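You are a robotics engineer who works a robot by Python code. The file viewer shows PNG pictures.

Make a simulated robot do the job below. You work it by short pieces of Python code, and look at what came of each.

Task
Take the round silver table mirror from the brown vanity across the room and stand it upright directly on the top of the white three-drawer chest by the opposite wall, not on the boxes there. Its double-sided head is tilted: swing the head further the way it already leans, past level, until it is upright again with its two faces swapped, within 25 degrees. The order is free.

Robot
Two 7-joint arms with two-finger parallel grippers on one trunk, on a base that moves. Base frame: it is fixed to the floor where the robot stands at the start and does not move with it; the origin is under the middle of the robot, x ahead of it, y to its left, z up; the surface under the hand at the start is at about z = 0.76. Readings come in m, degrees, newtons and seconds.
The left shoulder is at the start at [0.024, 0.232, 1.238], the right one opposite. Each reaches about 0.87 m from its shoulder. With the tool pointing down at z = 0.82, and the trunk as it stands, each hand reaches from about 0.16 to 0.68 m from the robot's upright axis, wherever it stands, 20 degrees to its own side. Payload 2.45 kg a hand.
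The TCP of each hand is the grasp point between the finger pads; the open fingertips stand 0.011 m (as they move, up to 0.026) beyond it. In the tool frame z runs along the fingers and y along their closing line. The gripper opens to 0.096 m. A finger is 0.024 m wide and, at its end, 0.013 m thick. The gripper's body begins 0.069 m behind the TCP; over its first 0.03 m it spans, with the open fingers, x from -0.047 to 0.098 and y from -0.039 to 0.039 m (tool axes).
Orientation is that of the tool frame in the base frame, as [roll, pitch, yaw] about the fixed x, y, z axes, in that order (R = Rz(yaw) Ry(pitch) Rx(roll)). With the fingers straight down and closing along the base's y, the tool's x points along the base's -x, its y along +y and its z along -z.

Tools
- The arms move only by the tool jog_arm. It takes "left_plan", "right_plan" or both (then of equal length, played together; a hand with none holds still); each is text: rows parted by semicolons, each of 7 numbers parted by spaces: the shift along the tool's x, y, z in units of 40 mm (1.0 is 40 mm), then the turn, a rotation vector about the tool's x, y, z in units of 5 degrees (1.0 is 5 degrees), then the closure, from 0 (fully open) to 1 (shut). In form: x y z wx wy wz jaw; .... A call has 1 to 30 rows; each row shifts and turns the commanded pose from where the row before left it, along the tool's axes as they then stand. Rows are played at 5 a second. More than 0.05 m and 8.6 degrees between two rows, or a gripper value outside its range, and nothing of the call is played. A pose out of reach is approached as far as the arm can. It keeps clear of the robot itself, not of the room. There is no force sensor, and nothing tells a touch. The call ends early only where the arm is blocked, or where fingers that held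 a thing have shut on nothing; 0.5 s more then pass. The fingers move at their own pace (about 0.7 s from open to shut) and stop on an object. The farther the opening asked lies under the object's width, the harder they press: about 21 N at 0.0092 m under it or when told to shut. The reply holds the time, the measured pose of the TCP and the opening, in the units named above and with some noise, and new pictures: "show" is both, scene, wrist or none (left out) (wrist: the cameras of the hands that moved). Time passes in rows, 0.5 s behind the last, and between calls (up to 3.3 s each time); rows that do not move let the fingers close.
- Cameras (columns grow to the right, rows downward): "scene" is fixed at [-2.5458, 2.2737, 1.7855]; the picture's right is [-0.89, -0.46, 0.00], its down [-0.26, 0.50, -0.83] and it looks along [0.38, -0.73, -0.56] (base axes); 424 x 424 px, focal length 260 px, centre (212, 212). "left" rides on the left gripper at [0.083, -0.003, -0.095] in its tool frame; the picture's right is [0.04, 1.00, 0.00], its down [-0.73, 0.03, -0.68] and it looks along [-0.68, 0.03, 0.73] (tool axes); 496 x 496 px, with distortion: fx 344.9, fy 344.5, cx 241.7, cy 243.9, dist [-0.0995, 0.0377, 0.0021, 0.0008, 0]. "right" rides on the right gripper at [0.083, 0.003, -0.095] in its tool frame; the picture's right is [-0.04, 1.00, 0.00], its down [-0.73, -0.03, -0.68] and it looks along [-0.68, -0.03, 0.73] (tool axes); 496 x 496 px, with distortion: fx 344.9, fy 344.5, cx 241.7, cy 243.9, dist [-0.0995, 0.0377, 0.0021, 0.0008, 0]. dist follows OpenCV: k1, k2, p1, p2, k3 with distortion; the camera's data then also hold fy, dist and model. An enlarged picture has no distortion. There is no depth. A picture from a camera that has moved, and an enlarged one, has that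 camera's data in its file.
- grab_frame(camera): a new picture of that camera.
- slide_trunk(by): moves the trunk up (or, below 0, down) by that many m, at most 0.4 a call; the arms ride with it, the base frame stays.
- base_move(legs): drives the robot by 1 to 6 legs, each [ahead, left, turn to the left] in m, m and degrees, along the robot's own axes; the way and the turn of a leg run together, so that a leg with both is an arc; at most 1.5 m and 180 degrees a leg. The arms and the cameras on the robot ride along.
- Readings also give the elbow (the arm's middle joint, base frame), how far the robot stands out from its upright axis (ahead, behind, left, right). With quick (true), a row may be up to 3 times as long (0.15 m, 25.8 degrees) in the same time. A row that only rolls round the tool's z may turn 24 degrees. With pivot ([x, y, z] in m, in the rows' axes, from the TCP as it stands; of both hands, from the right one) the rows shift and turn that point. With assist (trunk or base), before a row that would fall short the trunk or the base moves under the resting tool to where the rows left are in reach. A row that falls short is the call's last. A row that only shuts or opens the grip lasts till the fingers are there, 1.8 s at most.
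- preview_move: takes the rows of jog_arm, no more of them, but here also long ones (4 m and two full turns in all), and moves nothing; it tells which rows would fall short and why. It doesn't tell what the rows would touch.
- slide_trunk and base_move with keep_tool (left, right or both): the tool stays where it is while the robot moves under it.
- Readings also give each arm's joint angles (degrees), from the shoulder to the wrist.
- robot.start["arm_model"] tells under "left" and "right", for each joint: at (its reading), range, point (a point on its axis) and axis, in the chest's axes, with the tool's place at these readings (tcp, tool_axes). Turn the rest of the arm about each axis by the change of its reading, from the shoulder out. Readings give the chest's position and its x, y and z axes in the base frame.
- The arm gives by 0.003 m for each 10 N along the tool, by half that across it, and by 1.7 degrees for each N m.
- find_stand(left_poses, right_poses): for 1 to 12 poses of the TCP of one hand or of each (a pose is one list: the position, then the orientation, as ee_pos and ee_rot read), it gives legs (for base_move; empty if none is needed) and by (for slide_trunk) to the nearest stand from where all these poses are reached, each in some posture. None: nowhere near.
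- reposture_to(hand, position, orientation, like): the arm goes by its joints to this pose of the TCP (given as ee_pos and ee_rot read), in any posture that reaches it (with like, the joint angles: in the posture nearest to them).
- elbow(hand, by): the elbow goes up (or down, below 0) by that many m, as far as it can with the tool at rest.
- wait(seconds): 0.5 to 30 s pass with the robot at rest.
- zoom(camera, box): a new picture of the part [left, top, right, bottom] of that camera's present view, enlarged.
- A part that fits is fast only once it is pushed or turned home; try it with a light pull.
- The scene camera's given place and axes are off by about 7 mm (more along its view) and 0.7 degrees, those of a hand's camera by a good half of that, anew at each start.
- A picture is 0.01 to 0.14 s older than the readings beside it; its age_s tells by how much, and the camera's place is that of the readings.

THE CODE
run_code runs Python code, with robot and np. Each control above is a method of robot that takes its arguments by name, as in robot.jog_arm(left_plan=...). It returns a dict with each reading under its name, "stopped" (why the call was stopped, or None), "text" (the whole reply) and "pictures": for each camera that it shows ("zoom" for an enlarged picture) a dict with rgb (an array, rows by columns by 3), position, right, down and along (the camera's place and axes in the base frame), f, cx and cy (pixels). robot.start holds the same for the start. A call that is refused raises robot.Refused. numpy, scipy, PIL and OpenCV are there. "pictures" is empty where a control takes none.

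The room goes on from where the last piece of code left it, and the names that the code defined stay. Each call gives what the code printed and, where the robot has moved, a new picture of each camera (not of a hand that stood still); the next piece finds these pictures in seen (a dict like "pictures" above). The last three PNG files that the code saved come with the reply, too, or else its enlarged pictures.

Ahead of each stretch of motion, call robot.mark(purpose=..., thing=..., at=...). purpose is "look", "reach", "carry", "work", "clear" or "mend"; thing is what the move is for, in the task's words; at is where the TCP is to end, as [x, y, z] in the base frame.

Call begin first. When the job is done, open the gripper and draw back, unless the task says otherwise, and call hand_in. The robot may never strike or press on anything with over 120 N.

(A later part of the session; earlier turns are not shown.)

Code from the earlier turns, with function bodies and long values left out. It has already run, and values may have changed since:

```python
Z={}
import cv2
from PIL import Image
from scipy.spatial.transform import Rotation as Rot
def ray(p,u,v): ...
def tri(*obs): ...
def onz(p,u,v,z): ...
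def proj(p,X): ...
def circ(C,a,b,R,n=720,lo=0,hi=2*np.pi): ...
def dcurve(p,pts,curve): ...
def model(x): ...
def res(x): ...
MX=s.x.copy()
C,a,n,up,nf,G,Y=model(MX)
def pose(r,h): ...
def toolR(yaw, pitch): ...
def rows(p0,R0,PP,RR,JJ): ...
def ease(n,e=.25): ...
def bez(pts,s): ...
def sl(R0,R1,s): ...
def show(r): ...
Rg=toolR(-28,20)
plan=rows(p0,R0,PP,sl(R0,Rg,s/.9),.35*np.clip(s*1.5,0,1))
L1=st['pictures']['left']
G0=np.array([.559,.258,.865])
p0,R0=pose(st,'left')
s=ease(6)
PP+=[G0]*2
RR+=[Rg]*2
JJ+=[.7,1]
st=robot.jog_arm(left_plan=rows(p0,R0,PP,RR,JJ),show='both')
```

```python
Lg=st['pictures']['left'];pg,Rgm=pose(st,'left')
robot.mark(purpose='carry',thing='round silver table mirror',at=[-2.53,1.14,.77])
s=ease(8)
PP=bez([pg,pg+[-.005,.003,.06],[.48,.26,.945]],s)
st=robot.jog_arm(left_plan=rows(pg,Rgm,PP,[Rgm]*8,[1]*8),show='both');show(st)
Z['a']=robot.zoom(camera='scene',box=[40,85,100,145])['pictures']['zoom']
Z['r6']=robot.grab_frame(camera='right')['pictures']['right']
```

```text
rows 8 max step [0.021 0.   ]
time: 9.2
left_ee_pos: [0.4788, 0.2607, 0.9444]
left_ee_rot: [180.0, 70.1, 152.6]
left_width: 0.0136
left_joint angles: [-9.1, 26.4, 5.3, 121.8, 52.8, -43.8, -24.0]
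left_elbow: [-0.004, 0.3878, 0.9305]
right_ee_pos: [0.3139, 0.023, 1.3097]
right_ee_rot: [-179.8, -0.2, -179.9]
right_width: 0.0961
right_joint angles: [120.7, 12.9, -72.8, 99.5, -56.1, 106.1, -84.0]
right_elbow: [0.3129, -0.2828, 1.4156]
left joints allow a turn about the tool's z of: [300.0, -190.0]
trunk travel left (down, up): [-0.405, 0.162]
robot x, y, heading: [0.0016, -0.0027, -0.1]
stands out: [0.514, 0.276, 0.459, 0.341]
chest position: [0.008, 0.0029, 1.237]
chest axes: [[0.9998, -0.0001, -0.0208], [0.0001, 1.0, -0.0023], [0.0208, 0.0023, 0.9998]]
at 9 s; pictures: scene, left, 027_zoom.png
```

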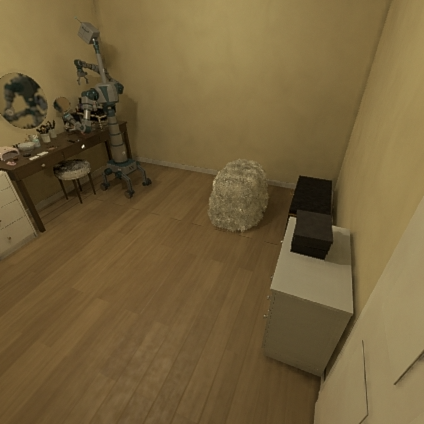

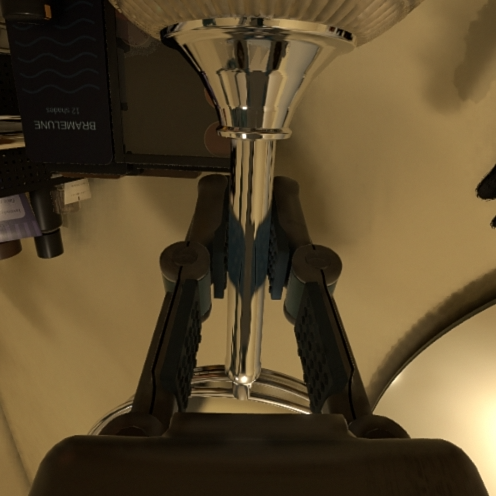

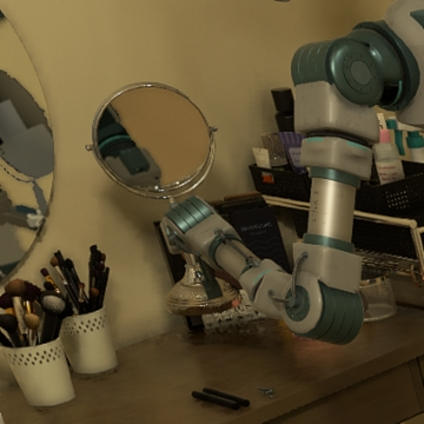

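```python
def pl(p,R): return [*map(float,p),*map(float,R.as_euler('xyz',degrees=True))]
M=np.array([-2.52,1.14,.77])
r=robot.find_stand(left_poses=[pl(M,toolR(162,20))],right_poses=[pl(M+[0,0,.25],toolR(225,75)),pl(M+[.03,.03,.12],toolR(225,30))])
print(r)
Z['a']=robot.zoom(camera='scene',box=[0,0,424,424])['pictures']['zoom']
im=Z['a']['rgb'].copy()
for q in [(-.3,0),(-.7,.3),(-1.1,.75),(-1.5,1.15),(-1.98,1.32)]:
    cv2.polylines(im,[proj(Z['a'],circ(np.array([*q,0]),np.array([1,0,0]),np.array([0,1,0]),.35)).astype(np.int32)],True,(0,255,0),1)
Image.fromarray(im).resize((848,848)).save('path.png')
Image.fromarray(Z['r6']['rgb']).save('r6.png')
```

```text
{'stopped': None, 'text': 'legs: None\nby: None', 'legs': None, 'by': None, 'pictures': {}}
at 9 s; pictures: scene, path.png, r6.png
```

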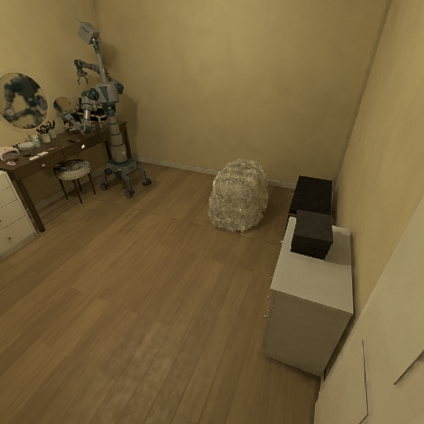

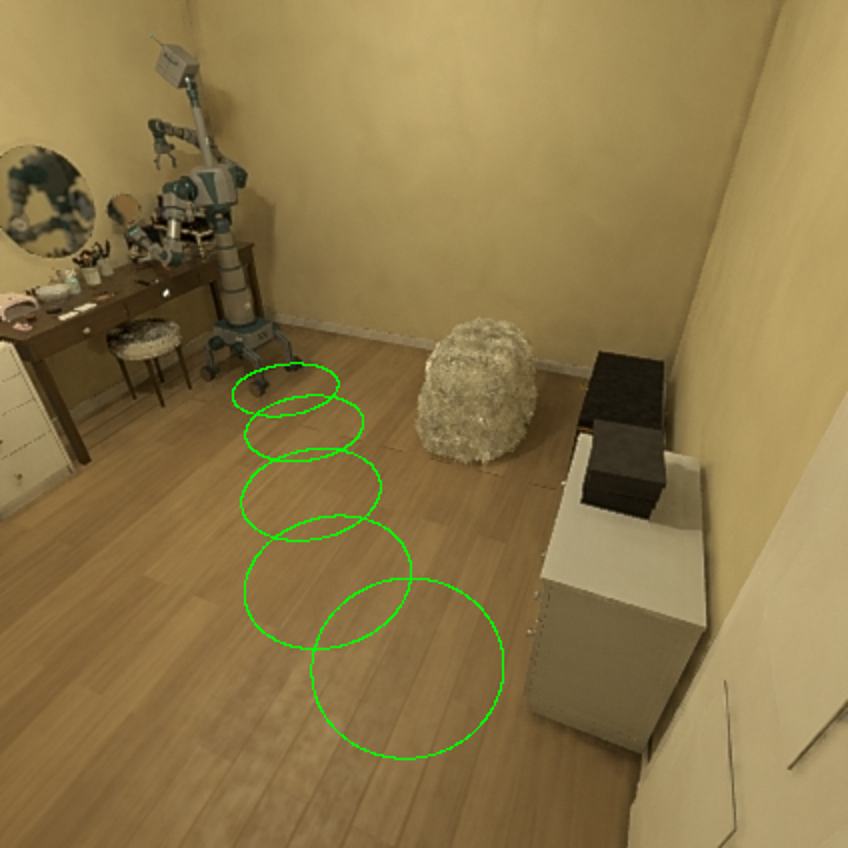

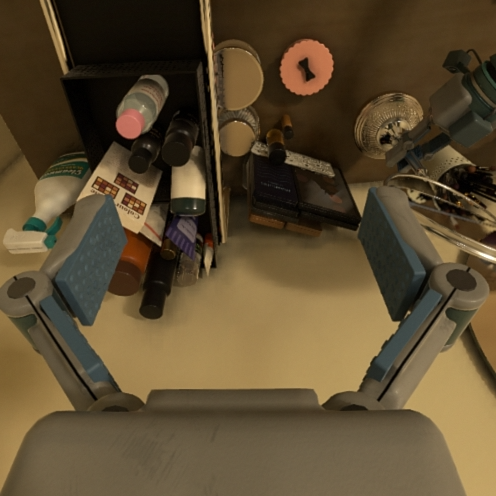

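```python
st=robot.base_move(legs=[[-.55,.18,35]]);show(st)
```

```text
time: 13.1
left_ee_pos: [-0.3232, 0.4998, 0.9445]
left_ee_rot: [-179.7, 70.0, -172.4]
left_width: 0.0136
left_joint angles: [-9.1, 26.5, 5.3, 121.8, 52.9, -43.8, -24.0]
left_elbow: [-0.7878, 0.3328, 0.9308]
right_ee_pos: [-0.3207, 0.212, 1.31]
right_ee_rot: [-179.9, -0.2, -144.9]
right_width: 0.0961
right_joint angles: [120.7, 12.9, -72.8, 99.5, -56.1, 106.1, -84.0]
right_elbow: [-0.1492, -0.0378, 1.4128]
trunk travel left (down, up): [-0.405, 0.162]
robot x, y, heading: [-0.5654, 0.0131, 34.9]
stands out: [0.514, 0.292, 0.459, 0.34]
chest position: [-0.5618, 0.0185, 1.2364]
chest axes: [[0.8189, 0.5736, -0.021], [-0.5738, 0.819, -0.0023], [0.0159, 0.0139, 0.9998]]
at 13 s; pictures: scene, right, left
```

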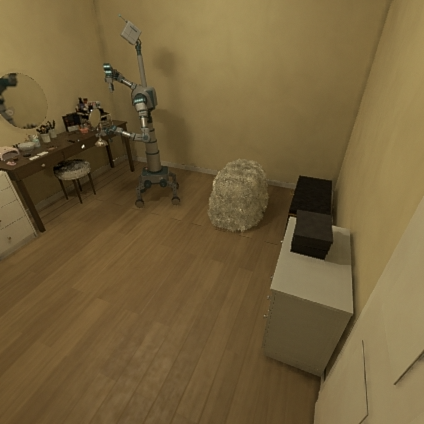

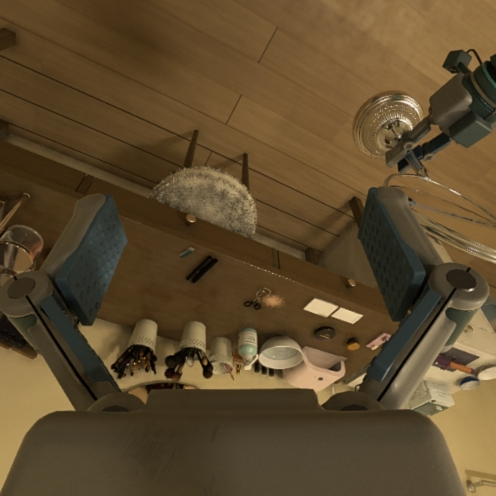

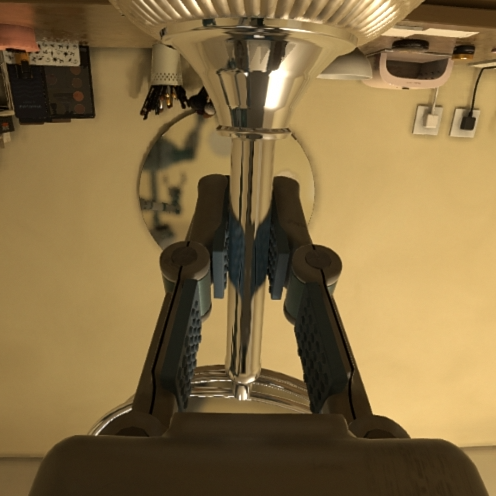

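```python
def legs(cur,wps):
    out=[];x,y,h=cur
    for X,Y,H in wps:
        th=np.radians((H-h+180)%360-180);a=np.radians(h)+th/2
        d=np.array([[np.cos(a),np.sin(a)],[-np.sin(a),np.cos(a)]])@[X-x,Y-y]/np.sinc(th/2/np.pi)
        out.append([float(d[0]),float(d[1]),float(np.degrees(th))]);x,y,h=X,Y,H
    print(out);return out
st=robot.base_move(legs=legs(st['robot x, y, heading'],[(-1.0,.85,130),(-1.76,1.33,188)]));show(st)
```

```text
[[0.8689045262017624, 0.6082493240219877, 95.10000000000002], [0.9203331093073286, -0.1834938944080639, 58.00000000000001]]
time: 23.2
left_ee_pos: [-2.2041, 1.064, 0.9438]
left_ee_rot: [180.0, 70.0, -22.4]
left_width: 0.0136
left_joint angles: [-9.1, 26.5, 5.4, 121.8, 53.0, -43.7, -24.1]
left_elbow: [-1.717, 0.9793, 0.9298]
right_ee_pos: [-2.0592, 1.316, 1.3109]
right_ee_rot: [-179.8, -0.1, 5.1]
right_width: 0.0961
right_joint angles: [120.8, 12.8, -72.8, 99.5, -56.1, 106.1, -83.9]
right_elbow: [-2.0907, 1.6154, 1.4172]
trunk travel left (down, up): [-0.405, 0.162]
robot x, y, heading: [-1.7506, 1.366, -175.0]
stands out: [0.513, 0.288, 0.459, 0.34]
chest position: [-1.7579, 1.3629, 1.2379]
chest axes: [[-0.9958, -0.0894, -0.0202], [0.0894, -0.996, -0.0022], [-0.0199, -0.004, 0.9998]]
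cut short: leg 1, 2
at 23 s; pictures: scene, right, left
```

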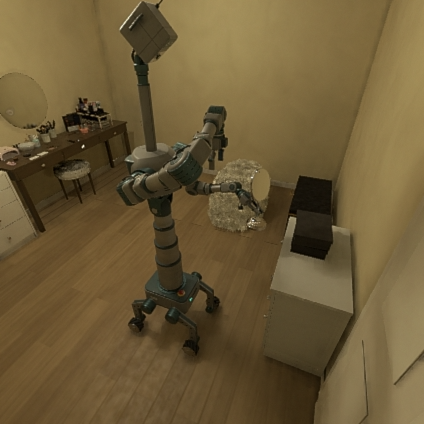

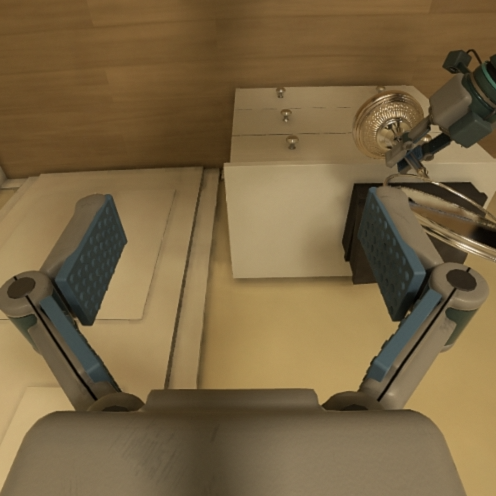

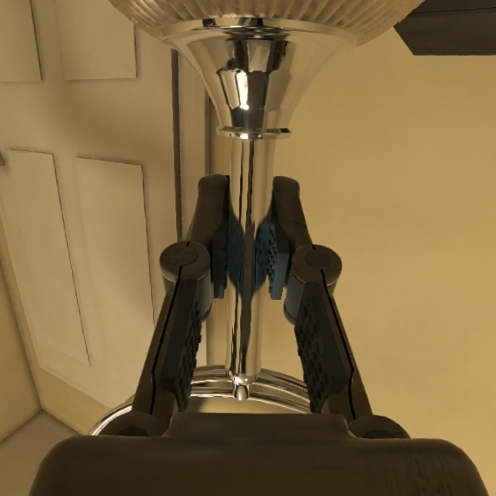

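```python
print(st['stopped'])
R7=st['pictures']['right'];L7=st['pictures']['left']
Z['r7']=robot.zoom(camera='right',box=[205,130,375,300])['pictures']['zoom']
Z['s7']=robot.zoom(camera='scene',box=[255,200,375,320])['pictures']['zoom']
Z['s8']=robot.zoom(camera='scene',box=[200,150,290,240])['pictures']['zoom']
for k in ['r7','s7','s8']:
    Image.fromarray(cv2.resize(Z[k]['rgb'],None,fx=2,fy=2,interpolation=cv2.INTER_CUBIC)).save(k+'.png')
```

```text
None
Traceback (most recent call last):
  File "code14", line 3, in <module>
    R7=st['pictures']['right'];L7=st['pictures']['left']
       ~~~~~~~~~~~~~~^^^^^^^^^
KeyError: 'right'
at 23 s; pictures: none, as the robot has not moved
```

```python
R7=robot.grab_frame(camera='right')['pictures']['right'];L7=robot.grab_frame(camera='left')['pictures']['left']
Z['r7']=robot.zoom(camera='right',box=[205,130,375,300])['pictures']['zoom']
Z['s7']=robot.zoom(camera='scene',box=[255,200,375,320])['pictures']['zoom']
Z['s8']=robot.zoom(camera='scene',box=[200,150,290,240])['pictures']['zoom']
for k in ['r7','s7','s8']:
    Image.fromarray(cv2.resize(Z[k]['rgb'],None,fx=2,fy=2,interpolation=cv2.INTER_CUBIC)).save(k+'.png')
```

```text
at 23 s; pictures: r7.png, s7.png, s8.png
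```

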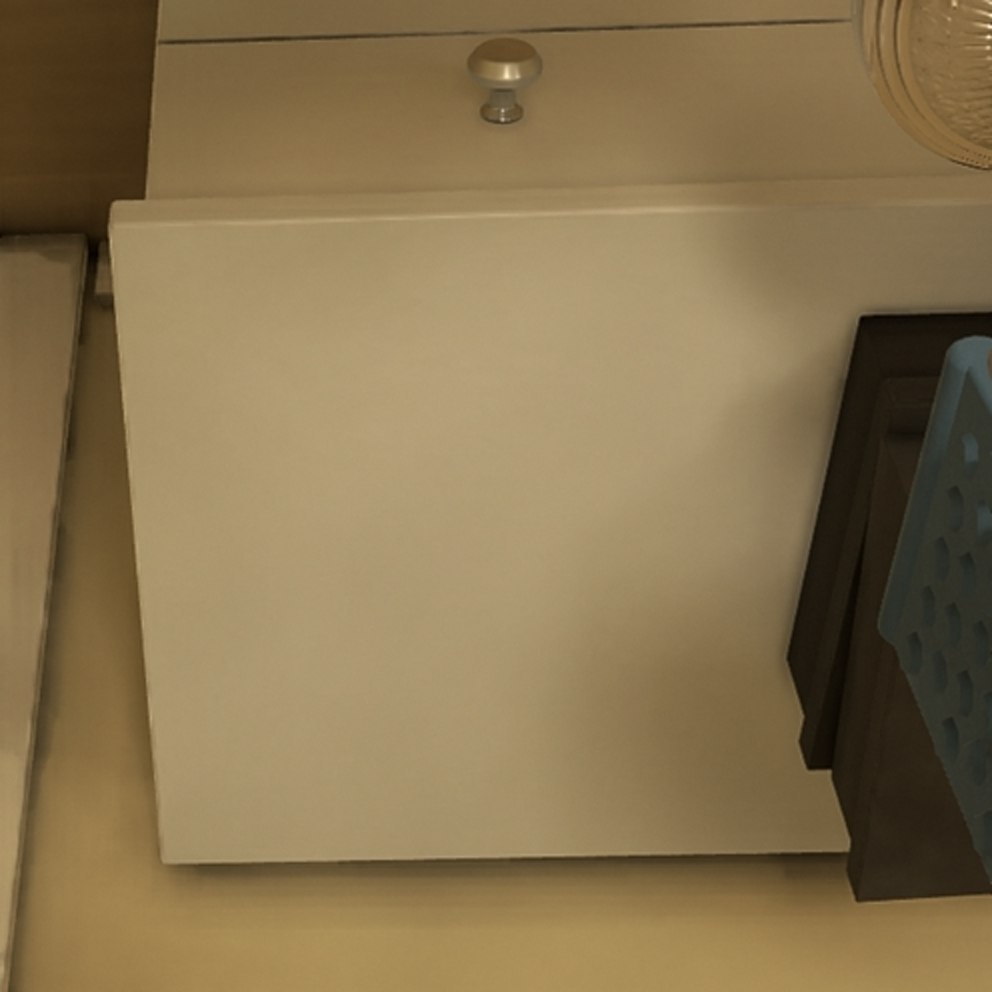

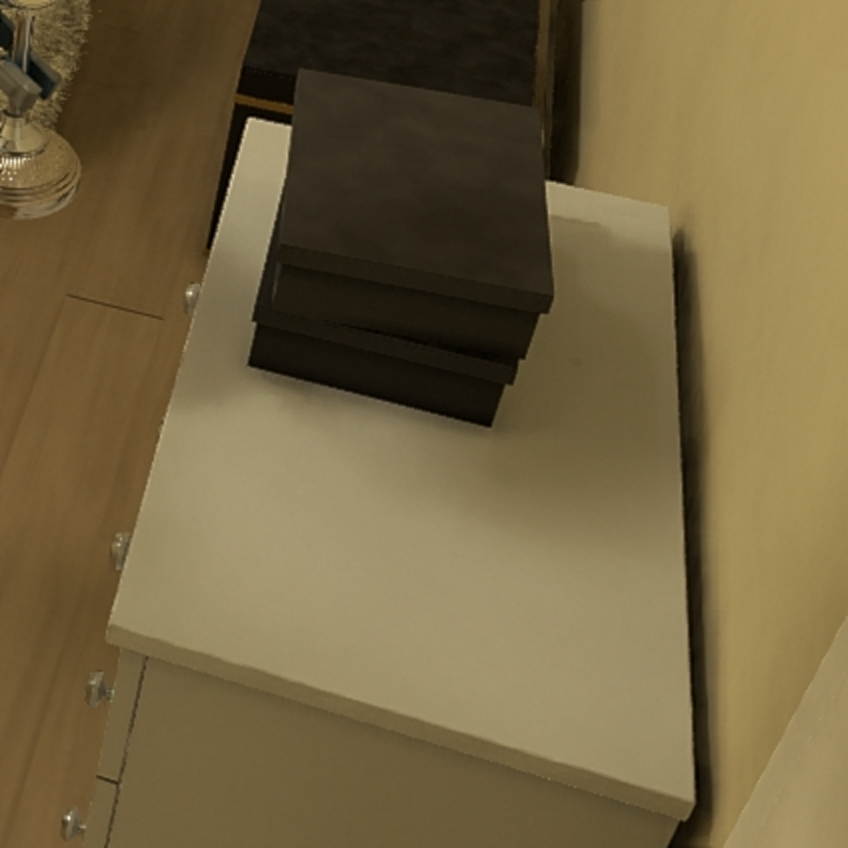

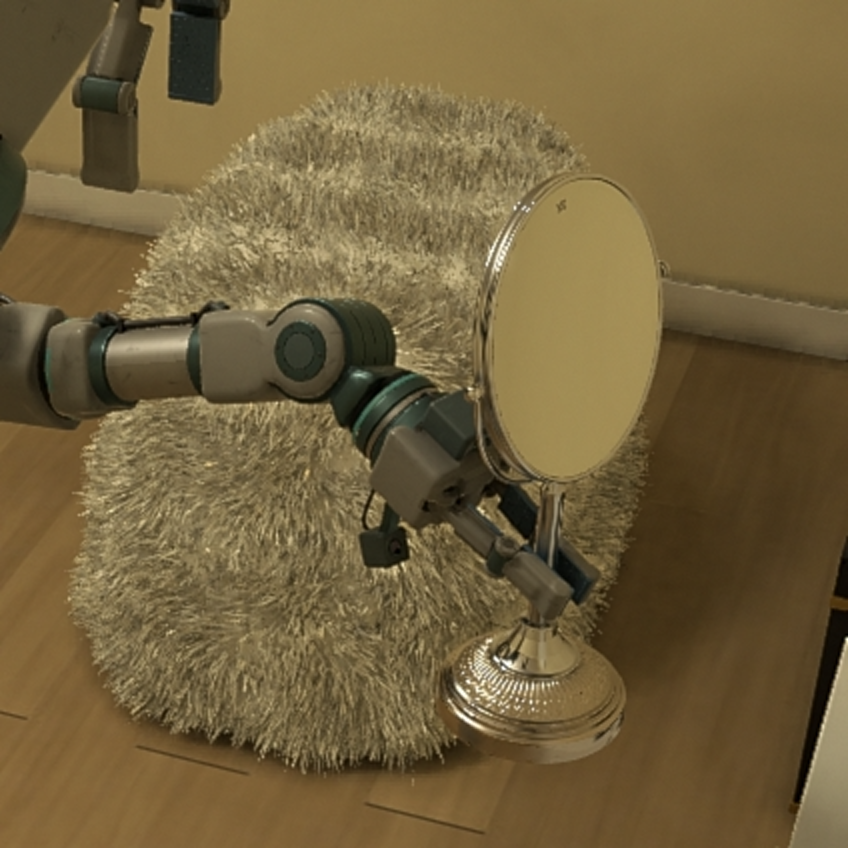

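```python
prs=[((111,226),(109,624)),((163,862),(695,803)),((860,316),(249,366)),((787,658),(491,427)),((857,901),(553,296)),((884,432),(279,246)),((505,58),(120,551))]
for a_,b_ in prs: print(tri((Z['r7'],a_[0]/2,a_[1]/2),(Z['s7'],b_[0]/2,b_[1]/2)))
# mirror frame in the tool frame (origin at the hinge centre; axes n (front), a (hinge), z)
C0=np.array([.560,.2575,1.035]);_,a0,n0,*_=model(MX)
Ct=Rgm.inv().apply(C0-pg);at=Rgm.inv().apply(a0);nt=Rgm.inv().apply(n0);zt=Rgm.inv().apply([0,0,1])
def mirror(r):
    p,R=pose(r,'left');return p+R.apply(Ct),R.apply(at),R.apply(nt),R.apply(zt)
def overlay(p,fr,th,name,off=0,extra=()):
    C,a,n,ez=fr;th=np.radians(th);up=np.cos(th)*ez+np.sin(th)*n;nf=np.cos(th)*n-np.sin(th)*ez
    im=cv2.resize(p['rgb'],None,fx=2,fy=2,interpolation=cv2.INTER_CUBIC)
    for cu,col in [(circ(C+.005*nf,a,up,.088),(0,255,0)),(circ(C-.005*nf,a,up,.088),(0,128,255)),(circ(C,a,-ez,.095,200,0,np.pi),(255,0,0)),(circ(C-.275*ez,a,n,.06),(0,255,255)),(np.array([C-.095*ez,C-.275*ez]),(255,0,255)),(np.array([C-.102*a,C+.102*a]),(255,0,255)),*extra]:
        cv2.polylines(im,[((proj(p,cu)-off)*2).astype(np.int32)],False,col,1)
    Image.fromarray(im).save(name)
fr=mirror(st);print(fr)
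overlay(Z['s8'],fr,16,'o8.png');overlay(R7,fr,16,'o7.png');overlay(L7,fr,16,'o9.png')
```

```text
(array([-2.3962,  1.3389,  0.6894]), [0.0044, 0.0044])
(array([-2.7891,  1.3042,  0.6894]), [0.0063, 0.0063])
(array([-2.4213,  1.0208,  0.6937]), [0.0051, 0.0051])
(array([-2.6164,  1.0034,  0.6947]), [0.0056, 0.0056])
(array([-2.6292,  1.0001,  0.8391]), [0.0051, 0.0051])
(array([-2.413 ,  1.0338,  0.8171]), [0.0242, 0.0242])
(array([-2.3667,  1.1684,  0.5814]), [0.0052, 0.0052])
(array([-2.2049,  1.0634,  1.1125]), array([-0.2367, -0.9716, -0.0012]), array([ 0.9716, -0.2367,  0.0037]), array([-0.0039, -0.0003,  1.    ]))
at 23 s; pictures: o8.png, o7.png, o9.png
```

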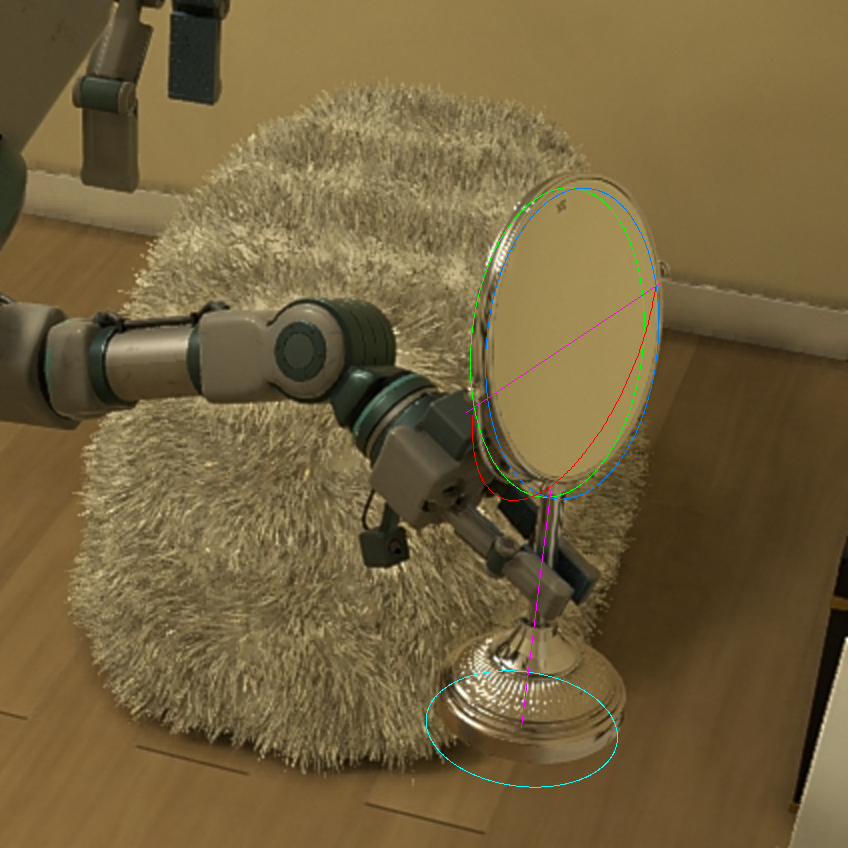

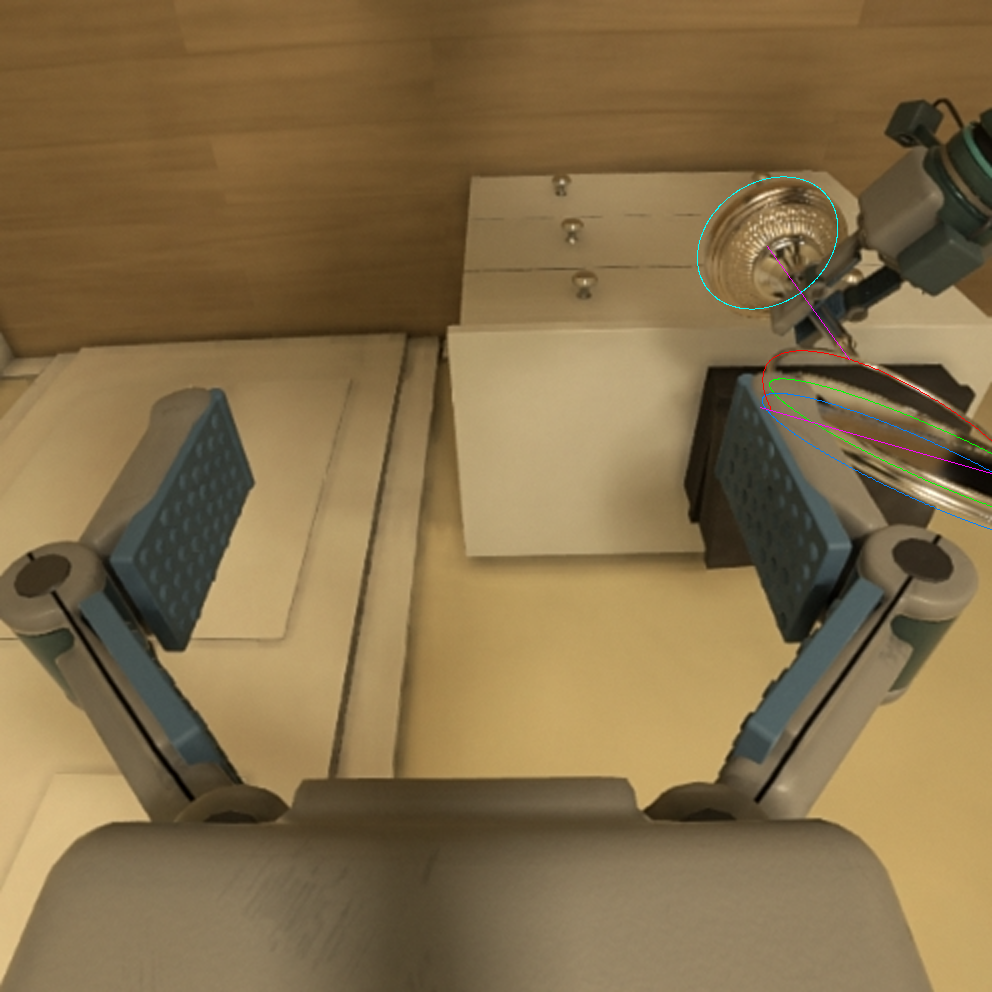

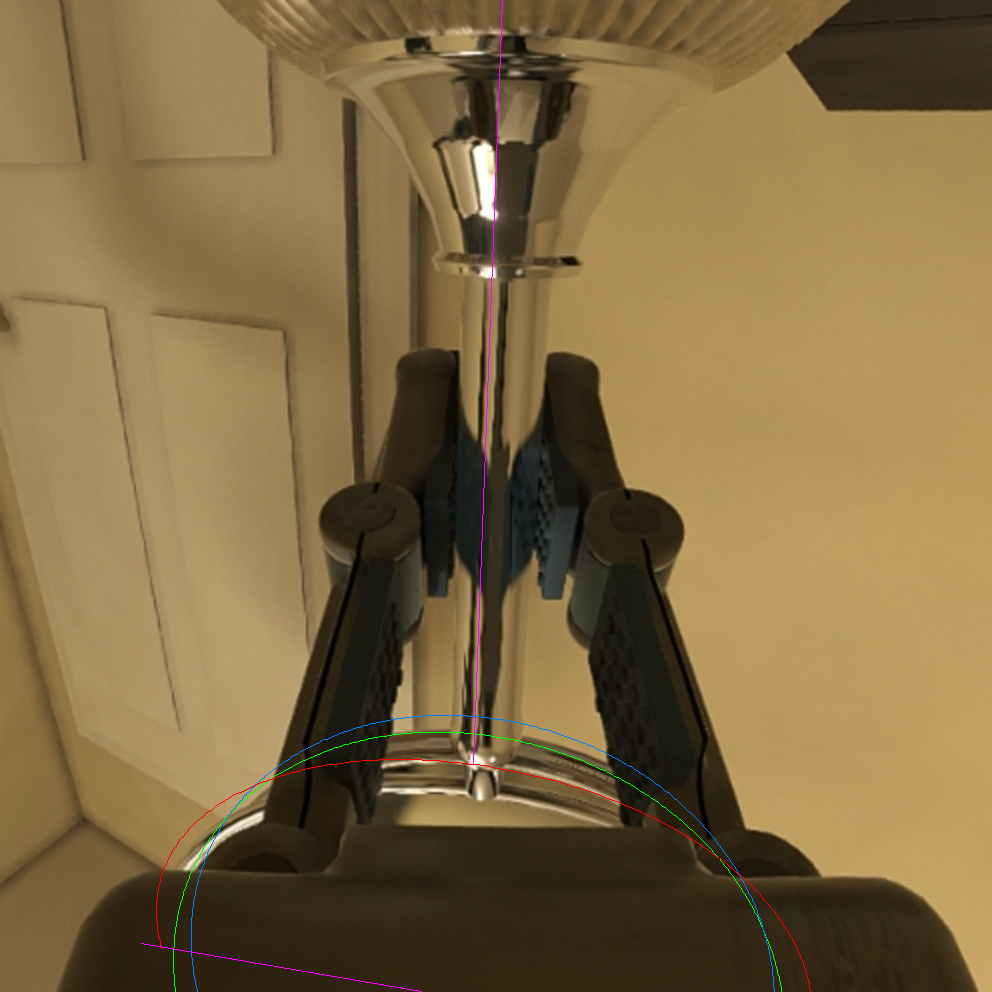

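```python
import itertools
def boxpts(x,y,z,k=5): return np.array(list(itertools.product(np.linspace(*x,k),np.linspace(*y,k),np.linspace(*z,k))))
TIP=boxpts((-.010,.010),(-.011,.011),(.0,.025),2)
FING=boxpts((-.016,.016),(-.028,.028),(-.069,-.015))
BODY=np.vstack([boxpts((-.047,.035),(-.042,.042),(-.15,-.069)),boxpts((.06,.115),(-.022,.022),(-.135,-.08)),boxpts((-.045,.045),(-.045,.045),(-.25,-.15))])
def push_pose(fr,th,gap=0,r=.058,lat=-.008):
    C,a,n,ez=fr;t=np.radians(th);up=np.cos(t)*ez+np.sin(t)*n;nb=-(np.cos(t)*n-np.sin(t)*ez)
    az=np.degrees(np.arctan2(-n[1],-n[0]))
    Ra=Rot.from_rotvec(np.radians(-20)*n)*toolR(az+10,90);Rb=toolR(az+52,30)
    R=sl(Ra,Rb,np.clip((th-16)/164,0,1))
    h=np.max(R.apply(TIP)@(-nb));c=R.apply([0,0,.022])
    p=C+r*up+lat*a-(c-(c@nb)*nb)+(h+.005+gap)*nb
    return p,R
def clear(fr,th,p,R,pL,RL):
    from scipy.spatial.distance import cdist
    C,a,n,ez=fr;t=np.radians(th);nb=-(np.cos(t)*n-np.sin(t)*ez)
    def dd(X):
        d=X-C;h=d@nb;rr=np.linalg.norm(d-np.outer(h,nb),axis=1)
        return np.min(np.hypot(np.maximum(abs(h)-.007,0),np.maximum(rr-.091,0)))
    B=p+R.apply(BODY);F=p+R.apply(FING);Lb=pL+RL.apply(np.vstack([BODY,FING]))
    return np.round([dd(F),dd(B),dd(Lb),cdist(np.vstack([B,F,p+R.apply(TIP)]),Lb).min()],3)
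x,y,h=st['robot x, y, heading'];Rb_=Rot.from_euler('z',h,degrees=True)
pL=np.array([x,y,0])+Rb_.apply([.555,.11,.795]);RL=Rb_*Rgm
frp=(pL+RL.apply(Ct),RL.apply(at),RL.apply(nt),RL.apply(zt))
ths=np.linspace(16,180,12);pp=[push_pose(frp,t) for t in ths]
for t,(p,R) in zip(ths,pp): print(round(t),Rb_.inv().apply(p-[x,y,0]),Rb_.inv().apply(R.apply([0,0,1])),clear(frp,t,p,R,pL,RL))
p1,R1=push_pose(frp,16,gap=.02)
PP=[p1+[0,0,.08],p1]+[q[0] for q in pp];RR=[R1,R1]+[q[1] for q in pp]
print(robot.preview_move(right_plan=rows(*pose(st,'right'),PP,RR,[1]*14),left_plan=rows(*pose(st,'left'),[pL]*14,[RL]*14,[1]*14))['text'])
```

```text
16 [0.5496 0.096  1.0446] [ 0.1142  0.3224 -0.9397] [0.007 0.061 0.062 0.16 ]
31 [0.5331 0.1014 1.042 ] [ 0.1873  0.3197 -0.9288] [0.012 0.064 0.081 0.152]
46 [0.5176 0.1063 1.035 ] [ 0.2592  0.3204 -0.9111] [0.016 0.066 0.095 0.141]
61 [0.5047 0.1102 1.0249] [ 0.3289  0.3244 -0.8869] [0.019 0.069 0.102 0.127]
76 [0.4945 0.1131 1.0119] [ 0.3959  0.3318 -0.8563] [0.022 0.07  0.095 0.113]
91 [0.4876 0.1148 0.9967] [ 0.4593  0.3424 -0.8197] [0.023 0.07  0.074 0.097]
105 [0.4846 0.1152 0.9802] [ 0.5184  0.3561 -0.7775] [0.023 0.068 0.054 0.082]
120 [0.4855 0.114  0.9636] [ 0.5727  0.3728 -0.7301] [0.022 0.063 0.038 0.068]
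135 [0.4904 0.1115 0.9479] [ 0.6216  0.3922 -0.6781] [0.019 0.056 0.026 0.056]
150 [0.4984 0.1079 0.9346] [ 0.6645  0.4143 -0.622 ] [0.016 0.044 0.021 0.047]
165 [0.5076 0.1037 0.9244] [ 0.7009  0.4387 -0.5624] [0.01  0.029 0.024 0.042]
180 [0.5192 0.0989 0.9167] [ 0.7305  0.4652 -0.5   ] [0.004 0.012 0.041 0.04 ]
rows 14 max step [ 0.32  22.366]
rows 14 max step [0.226 0.848]
right hand would fall short: row 13, 14 (row 13: joint 5 at its end (1 is at the shoulder); short by 0.008 m and 3.0 degrees; another posture of the arm reaches the last pose; with assist the robot looks for a place from which the rows are in reach)
at 23 s; pictures: scene
```

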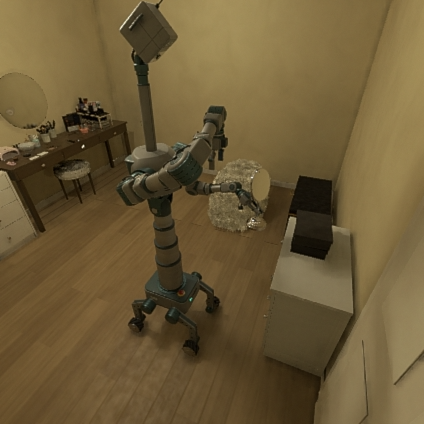

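```python
END=[48,28,0]
def push_pose(fr,th,gap=0,r=.058,lat=-.008):
    C,a,n,ez=fr;t=np.radians(th);up=np.cos(t)*ez+np.sin(t)*n;nb=-(np.cos(t)*n-np.sin(t)*ez)
    az=np.degrees(np.arctan2(-n[1],-n[0]))
    Ra=Rot.from_rotvec(np.radians(-25)*n)*toolR(az+15,90);Rb=toolR(az+END[0],END[1])*Rot.from_euler('z',END[2],degrees=True)
    R=sl(Ra,Rb,np.clip((th-16)/164,0,1))
    h=np.max(R.apply(TIP)@(-nb));c=R.apply([0,0,.022])
    p=C+r*up+lat*a-(c-(c@nb)*nb)+(h+.005+gap)*nb
    return p,R
for e in [(48,28,0),(45,25,0),(45,25,-20),(45,25,20),(50,20,-15),(42,30,-20)]:
    END[:]=e
    print(e,np.min([clear(frp,t,*push_pose(frp,t),pL,RL) for t in ths],0))
    for dz in (.08,.14):
        D=np.array([0,0,dz]);pp=[push_pose(frp,t) for t in ths];p1,R1=push_pose(frp,16,gap=.02)
        PP=[p1+[0,0,.06]+D,p1+D]+[q[0]+D for q in pp];RR=[R1,R1]+[q[1] for q in pp]
        print(dz,robot.preview_move(right_plan=rows(*pose(st,'right'),PP,RR,[1]*14),left_plan=rows(*pose(st,'left'),[pL+D]*14,[RL]*14,[1]*14))['text'][:170])
```

```text
(48, 28, 0) [0.007 0.019 0.021 0.04 ]
rows 14 max step [ 0.291 25.632]
rows 14 max step [0.183 0.848]
0.08 right hand would fall short: row 14 (row 14: joint 5 at its end (1 is at the shoulder); short by 0.006 m and 2.0 degrees; another posture of the arm reaches the last pose
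rows 14 max step [ 0.271 25.632]
rows 14 max step [0.17  0.848]
0.14 every row is in reach
(45, 25, 0) [0.007 0.025 0.021 0.036]
rows 14 max step [ 0.291 25.632]
rows 14 max step [0.183 0.848]
0.08 every row is in reach
rows 14 max step [ 0.271 25.632]
rows 14 max step [0.17  0.848]
0.14 every row is in reach
(45, 25, -20) [0.007 0.033 0.021 0.033]
rows 14 max step [ 0.291 25.632]
rows 14 max step [0.183 0.848]
0.08 every row is in reach
rows 14 max step [ 0.271 25.632]
rows 14 max step [0.17  0.848]
0.14 every row is in reach
(45, 25, 20) [0.007 0.022 0.021 0.034]
rows 14 max step [ 0.291 25.632]
rows 14 max step [0.183 0.848]
0.08 right hand would fall short: row 14 (row 14: joint 3, 5 at its end (1 is at the shoulder); short by 0.006 m and 2.0 degrees; another posture of the arm reaches the last p
rows 14 max step [ 0.271 25.632]
rows 14 max step [0.17  0.848]
0.14 every row is in reach
(50, 20, -15) [0.007 0.03  0.021 0.031]
rows 14 max step [ 0.291 25.632]
rows 14 max step [0.183 0.848]
0.08 right hand would fall short: row 13, 14 (row 13: joint 5 at its end (1 is at the shoulder); short by 0.014 m and 6.0 degrees; another posture of the arm reaches the last 
rows 14 max step [ 0.271 25.632]
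rows 14 max step [0.17  0.848]
0.14 right hand would fall short: row 14 (row 14: joint 5 at its end (1 is at the shoulder); short by 0.017 m and 7.0 degrees; another posture of the arm reaches the last pose
(42, 30, -20) [0.007 0.031 0.021 0.036]
rows 14 max step [ 0.291 25.632]
rows 14 max step [0.183 0.848]
0.08 every row is in reach
rows 14 max step [ 0.271 25.632]
rows 14 max step [0.17  0.848]
0.14 every row is in reach
at 23 s; pictures: scene
```

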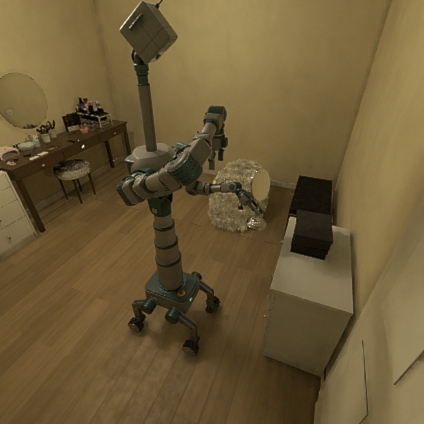

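```python
END[:]=(42,31,-20)
M=np.array([-2.52,1.178,.797])
robot.mark(purpose='carry',thing='round silver table mirror',at=M.tolist())
p0,R0=pose(st,'left');s=ease(7)
tgt=np.array([x,y,0])+Rb_.apply([.555,.11,.95])
st=robot.jog_arm(left_plan=rows(p0,R0,bez([p0,tgt],s),sl(R0,RL,s),[1]*7));print(st['stopped'],st['left_ee_pos'],st['left_width'])
if st['stopped'] is None:
    B=M-Rot.from_euler('z',186,degrees=True).apply([.555,.11,0])
    st=robot.base_move(legs=legs(st['robot x, y, heading'],[(B[0],B[1],186)]));show(st)
```

```text
rows 7 max step [0.031 0.156]
None [-2.2957, 1.2079, 0.9503] 0.0136
[[0.230059887340657, -0.0014674632107390124, 1.0]]
time: 27.2
left_ee_pos: [-2.5209, 1.1727, 0.9508]
left_ee_rot: [179.7, 70.2, -22.2]
left_width: 0.0136
left_joint angles: [7.9, 6.7, -10.6, 112.4, 26.7, -49.3, -17.0]
left_elbow: [-2.0426, 1.0682, 0.9027]
right_ee_pos: [-2.2893, 1.2861, 1.309]
right_ee_rot: [-179.9, -0.2, 6.3]
right_width: 0.0961
right_joint angles: [120.8, 12.7, -72.8, 99.4, -56.1, 106.1, -83.8]
right_elbow: [-2.3263, 1.5869, 1.4149]
trunk travel left (down, up): [-0.404, 0.162]
robot x, y, heading: [-1.9802, 1.3417, -173.5]
stands out: [0.592, 0.301, 0.325, 0.341]
chest position: [-1.9885, 1.3427, 1.2352]
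chest axes: [[-0.9934, -0.1124, -0.0224], [0.1125, -0.9937, -0.0008], [-0.0222, -0.0033, 0.9997]]
at 27 s; pictures: scene, right, left
```

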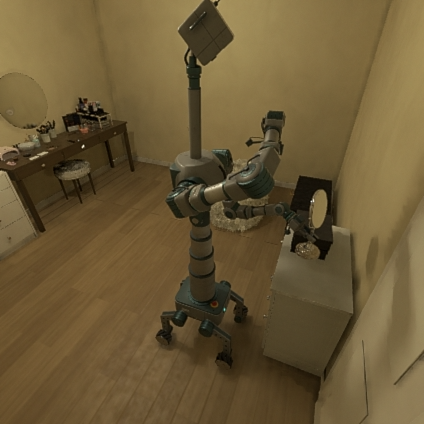

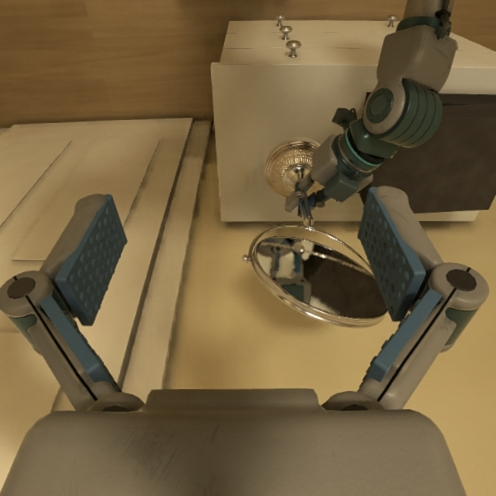

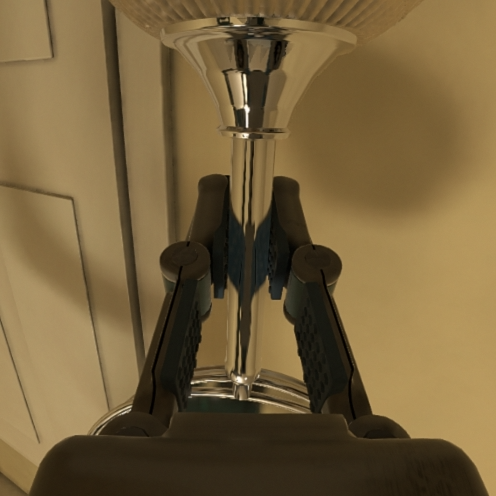

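```python
st9=st
Z['r9']=robot.zoom(camera='right',box=[200,35,400,235])['pictures']['zoom']
st=robot.slide_trunk(by=-.12);show(st)
st10=st
Z['r10']=robot.zoom(camera='right',box=[195,55,405,265])['pictures']['zoom']
Z['r10b']=robot.zoom(camera='right',box=[215,130,415,330])['pictures']['zoom']
Z['s10']=robot.zoom(camera='scene',box=[255,200,375,320])['pictures']['zoom']
for k in ['r10','r10b','s10']:
    Image.fromarray(cv2.resize(Z[k]['rgb'],None,fx=2,fy=2,interpolation=cv2.INTER_CUBIC)).save(k+'.png')
```

```text
time: 29.2
left_ee_pos: [-2.5198, 1.173, 0.8322]
left_ee_rot: [179.4, 70.4, -22.4]
left_width: 0.0136
left_joint angles: [12.8, 18.0, -19.5, 115.5, 22.4, -44.8, -1.1]
left_elbow: [-2.0513, 1.0051, 0.7929]
right_ee_pos: [-2.2872, 1.2859, 1.1907]
right_ee_rot: [-180.0, 0.0, 6.6]
right_width: 0.0961
right_joint angles: [115.8, 8.5, -60.7, 101.5, -60.9, 115.1, -75.0]
right_elbow: [-2.3595, 1.5616, 1.2516]
trunk travel left (down, up): [-0.284, 0.282]
robot x, y, heading: [-1.9803, 1.3417, -173.5]
stands out: [0.59, 0.301, 0.399, 0.321]
chest position: [-2.0032, 1.3403, 1.1171]
chest axes: [[-0.9894, -0.1119, -0.0929], [0.1125, -0.9937, -0.0013], [-0.0922, -0.0117, 0.9957]]
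at 29 s; pictures: scene, right, left, r10.png, r10b.png, s10.png
```

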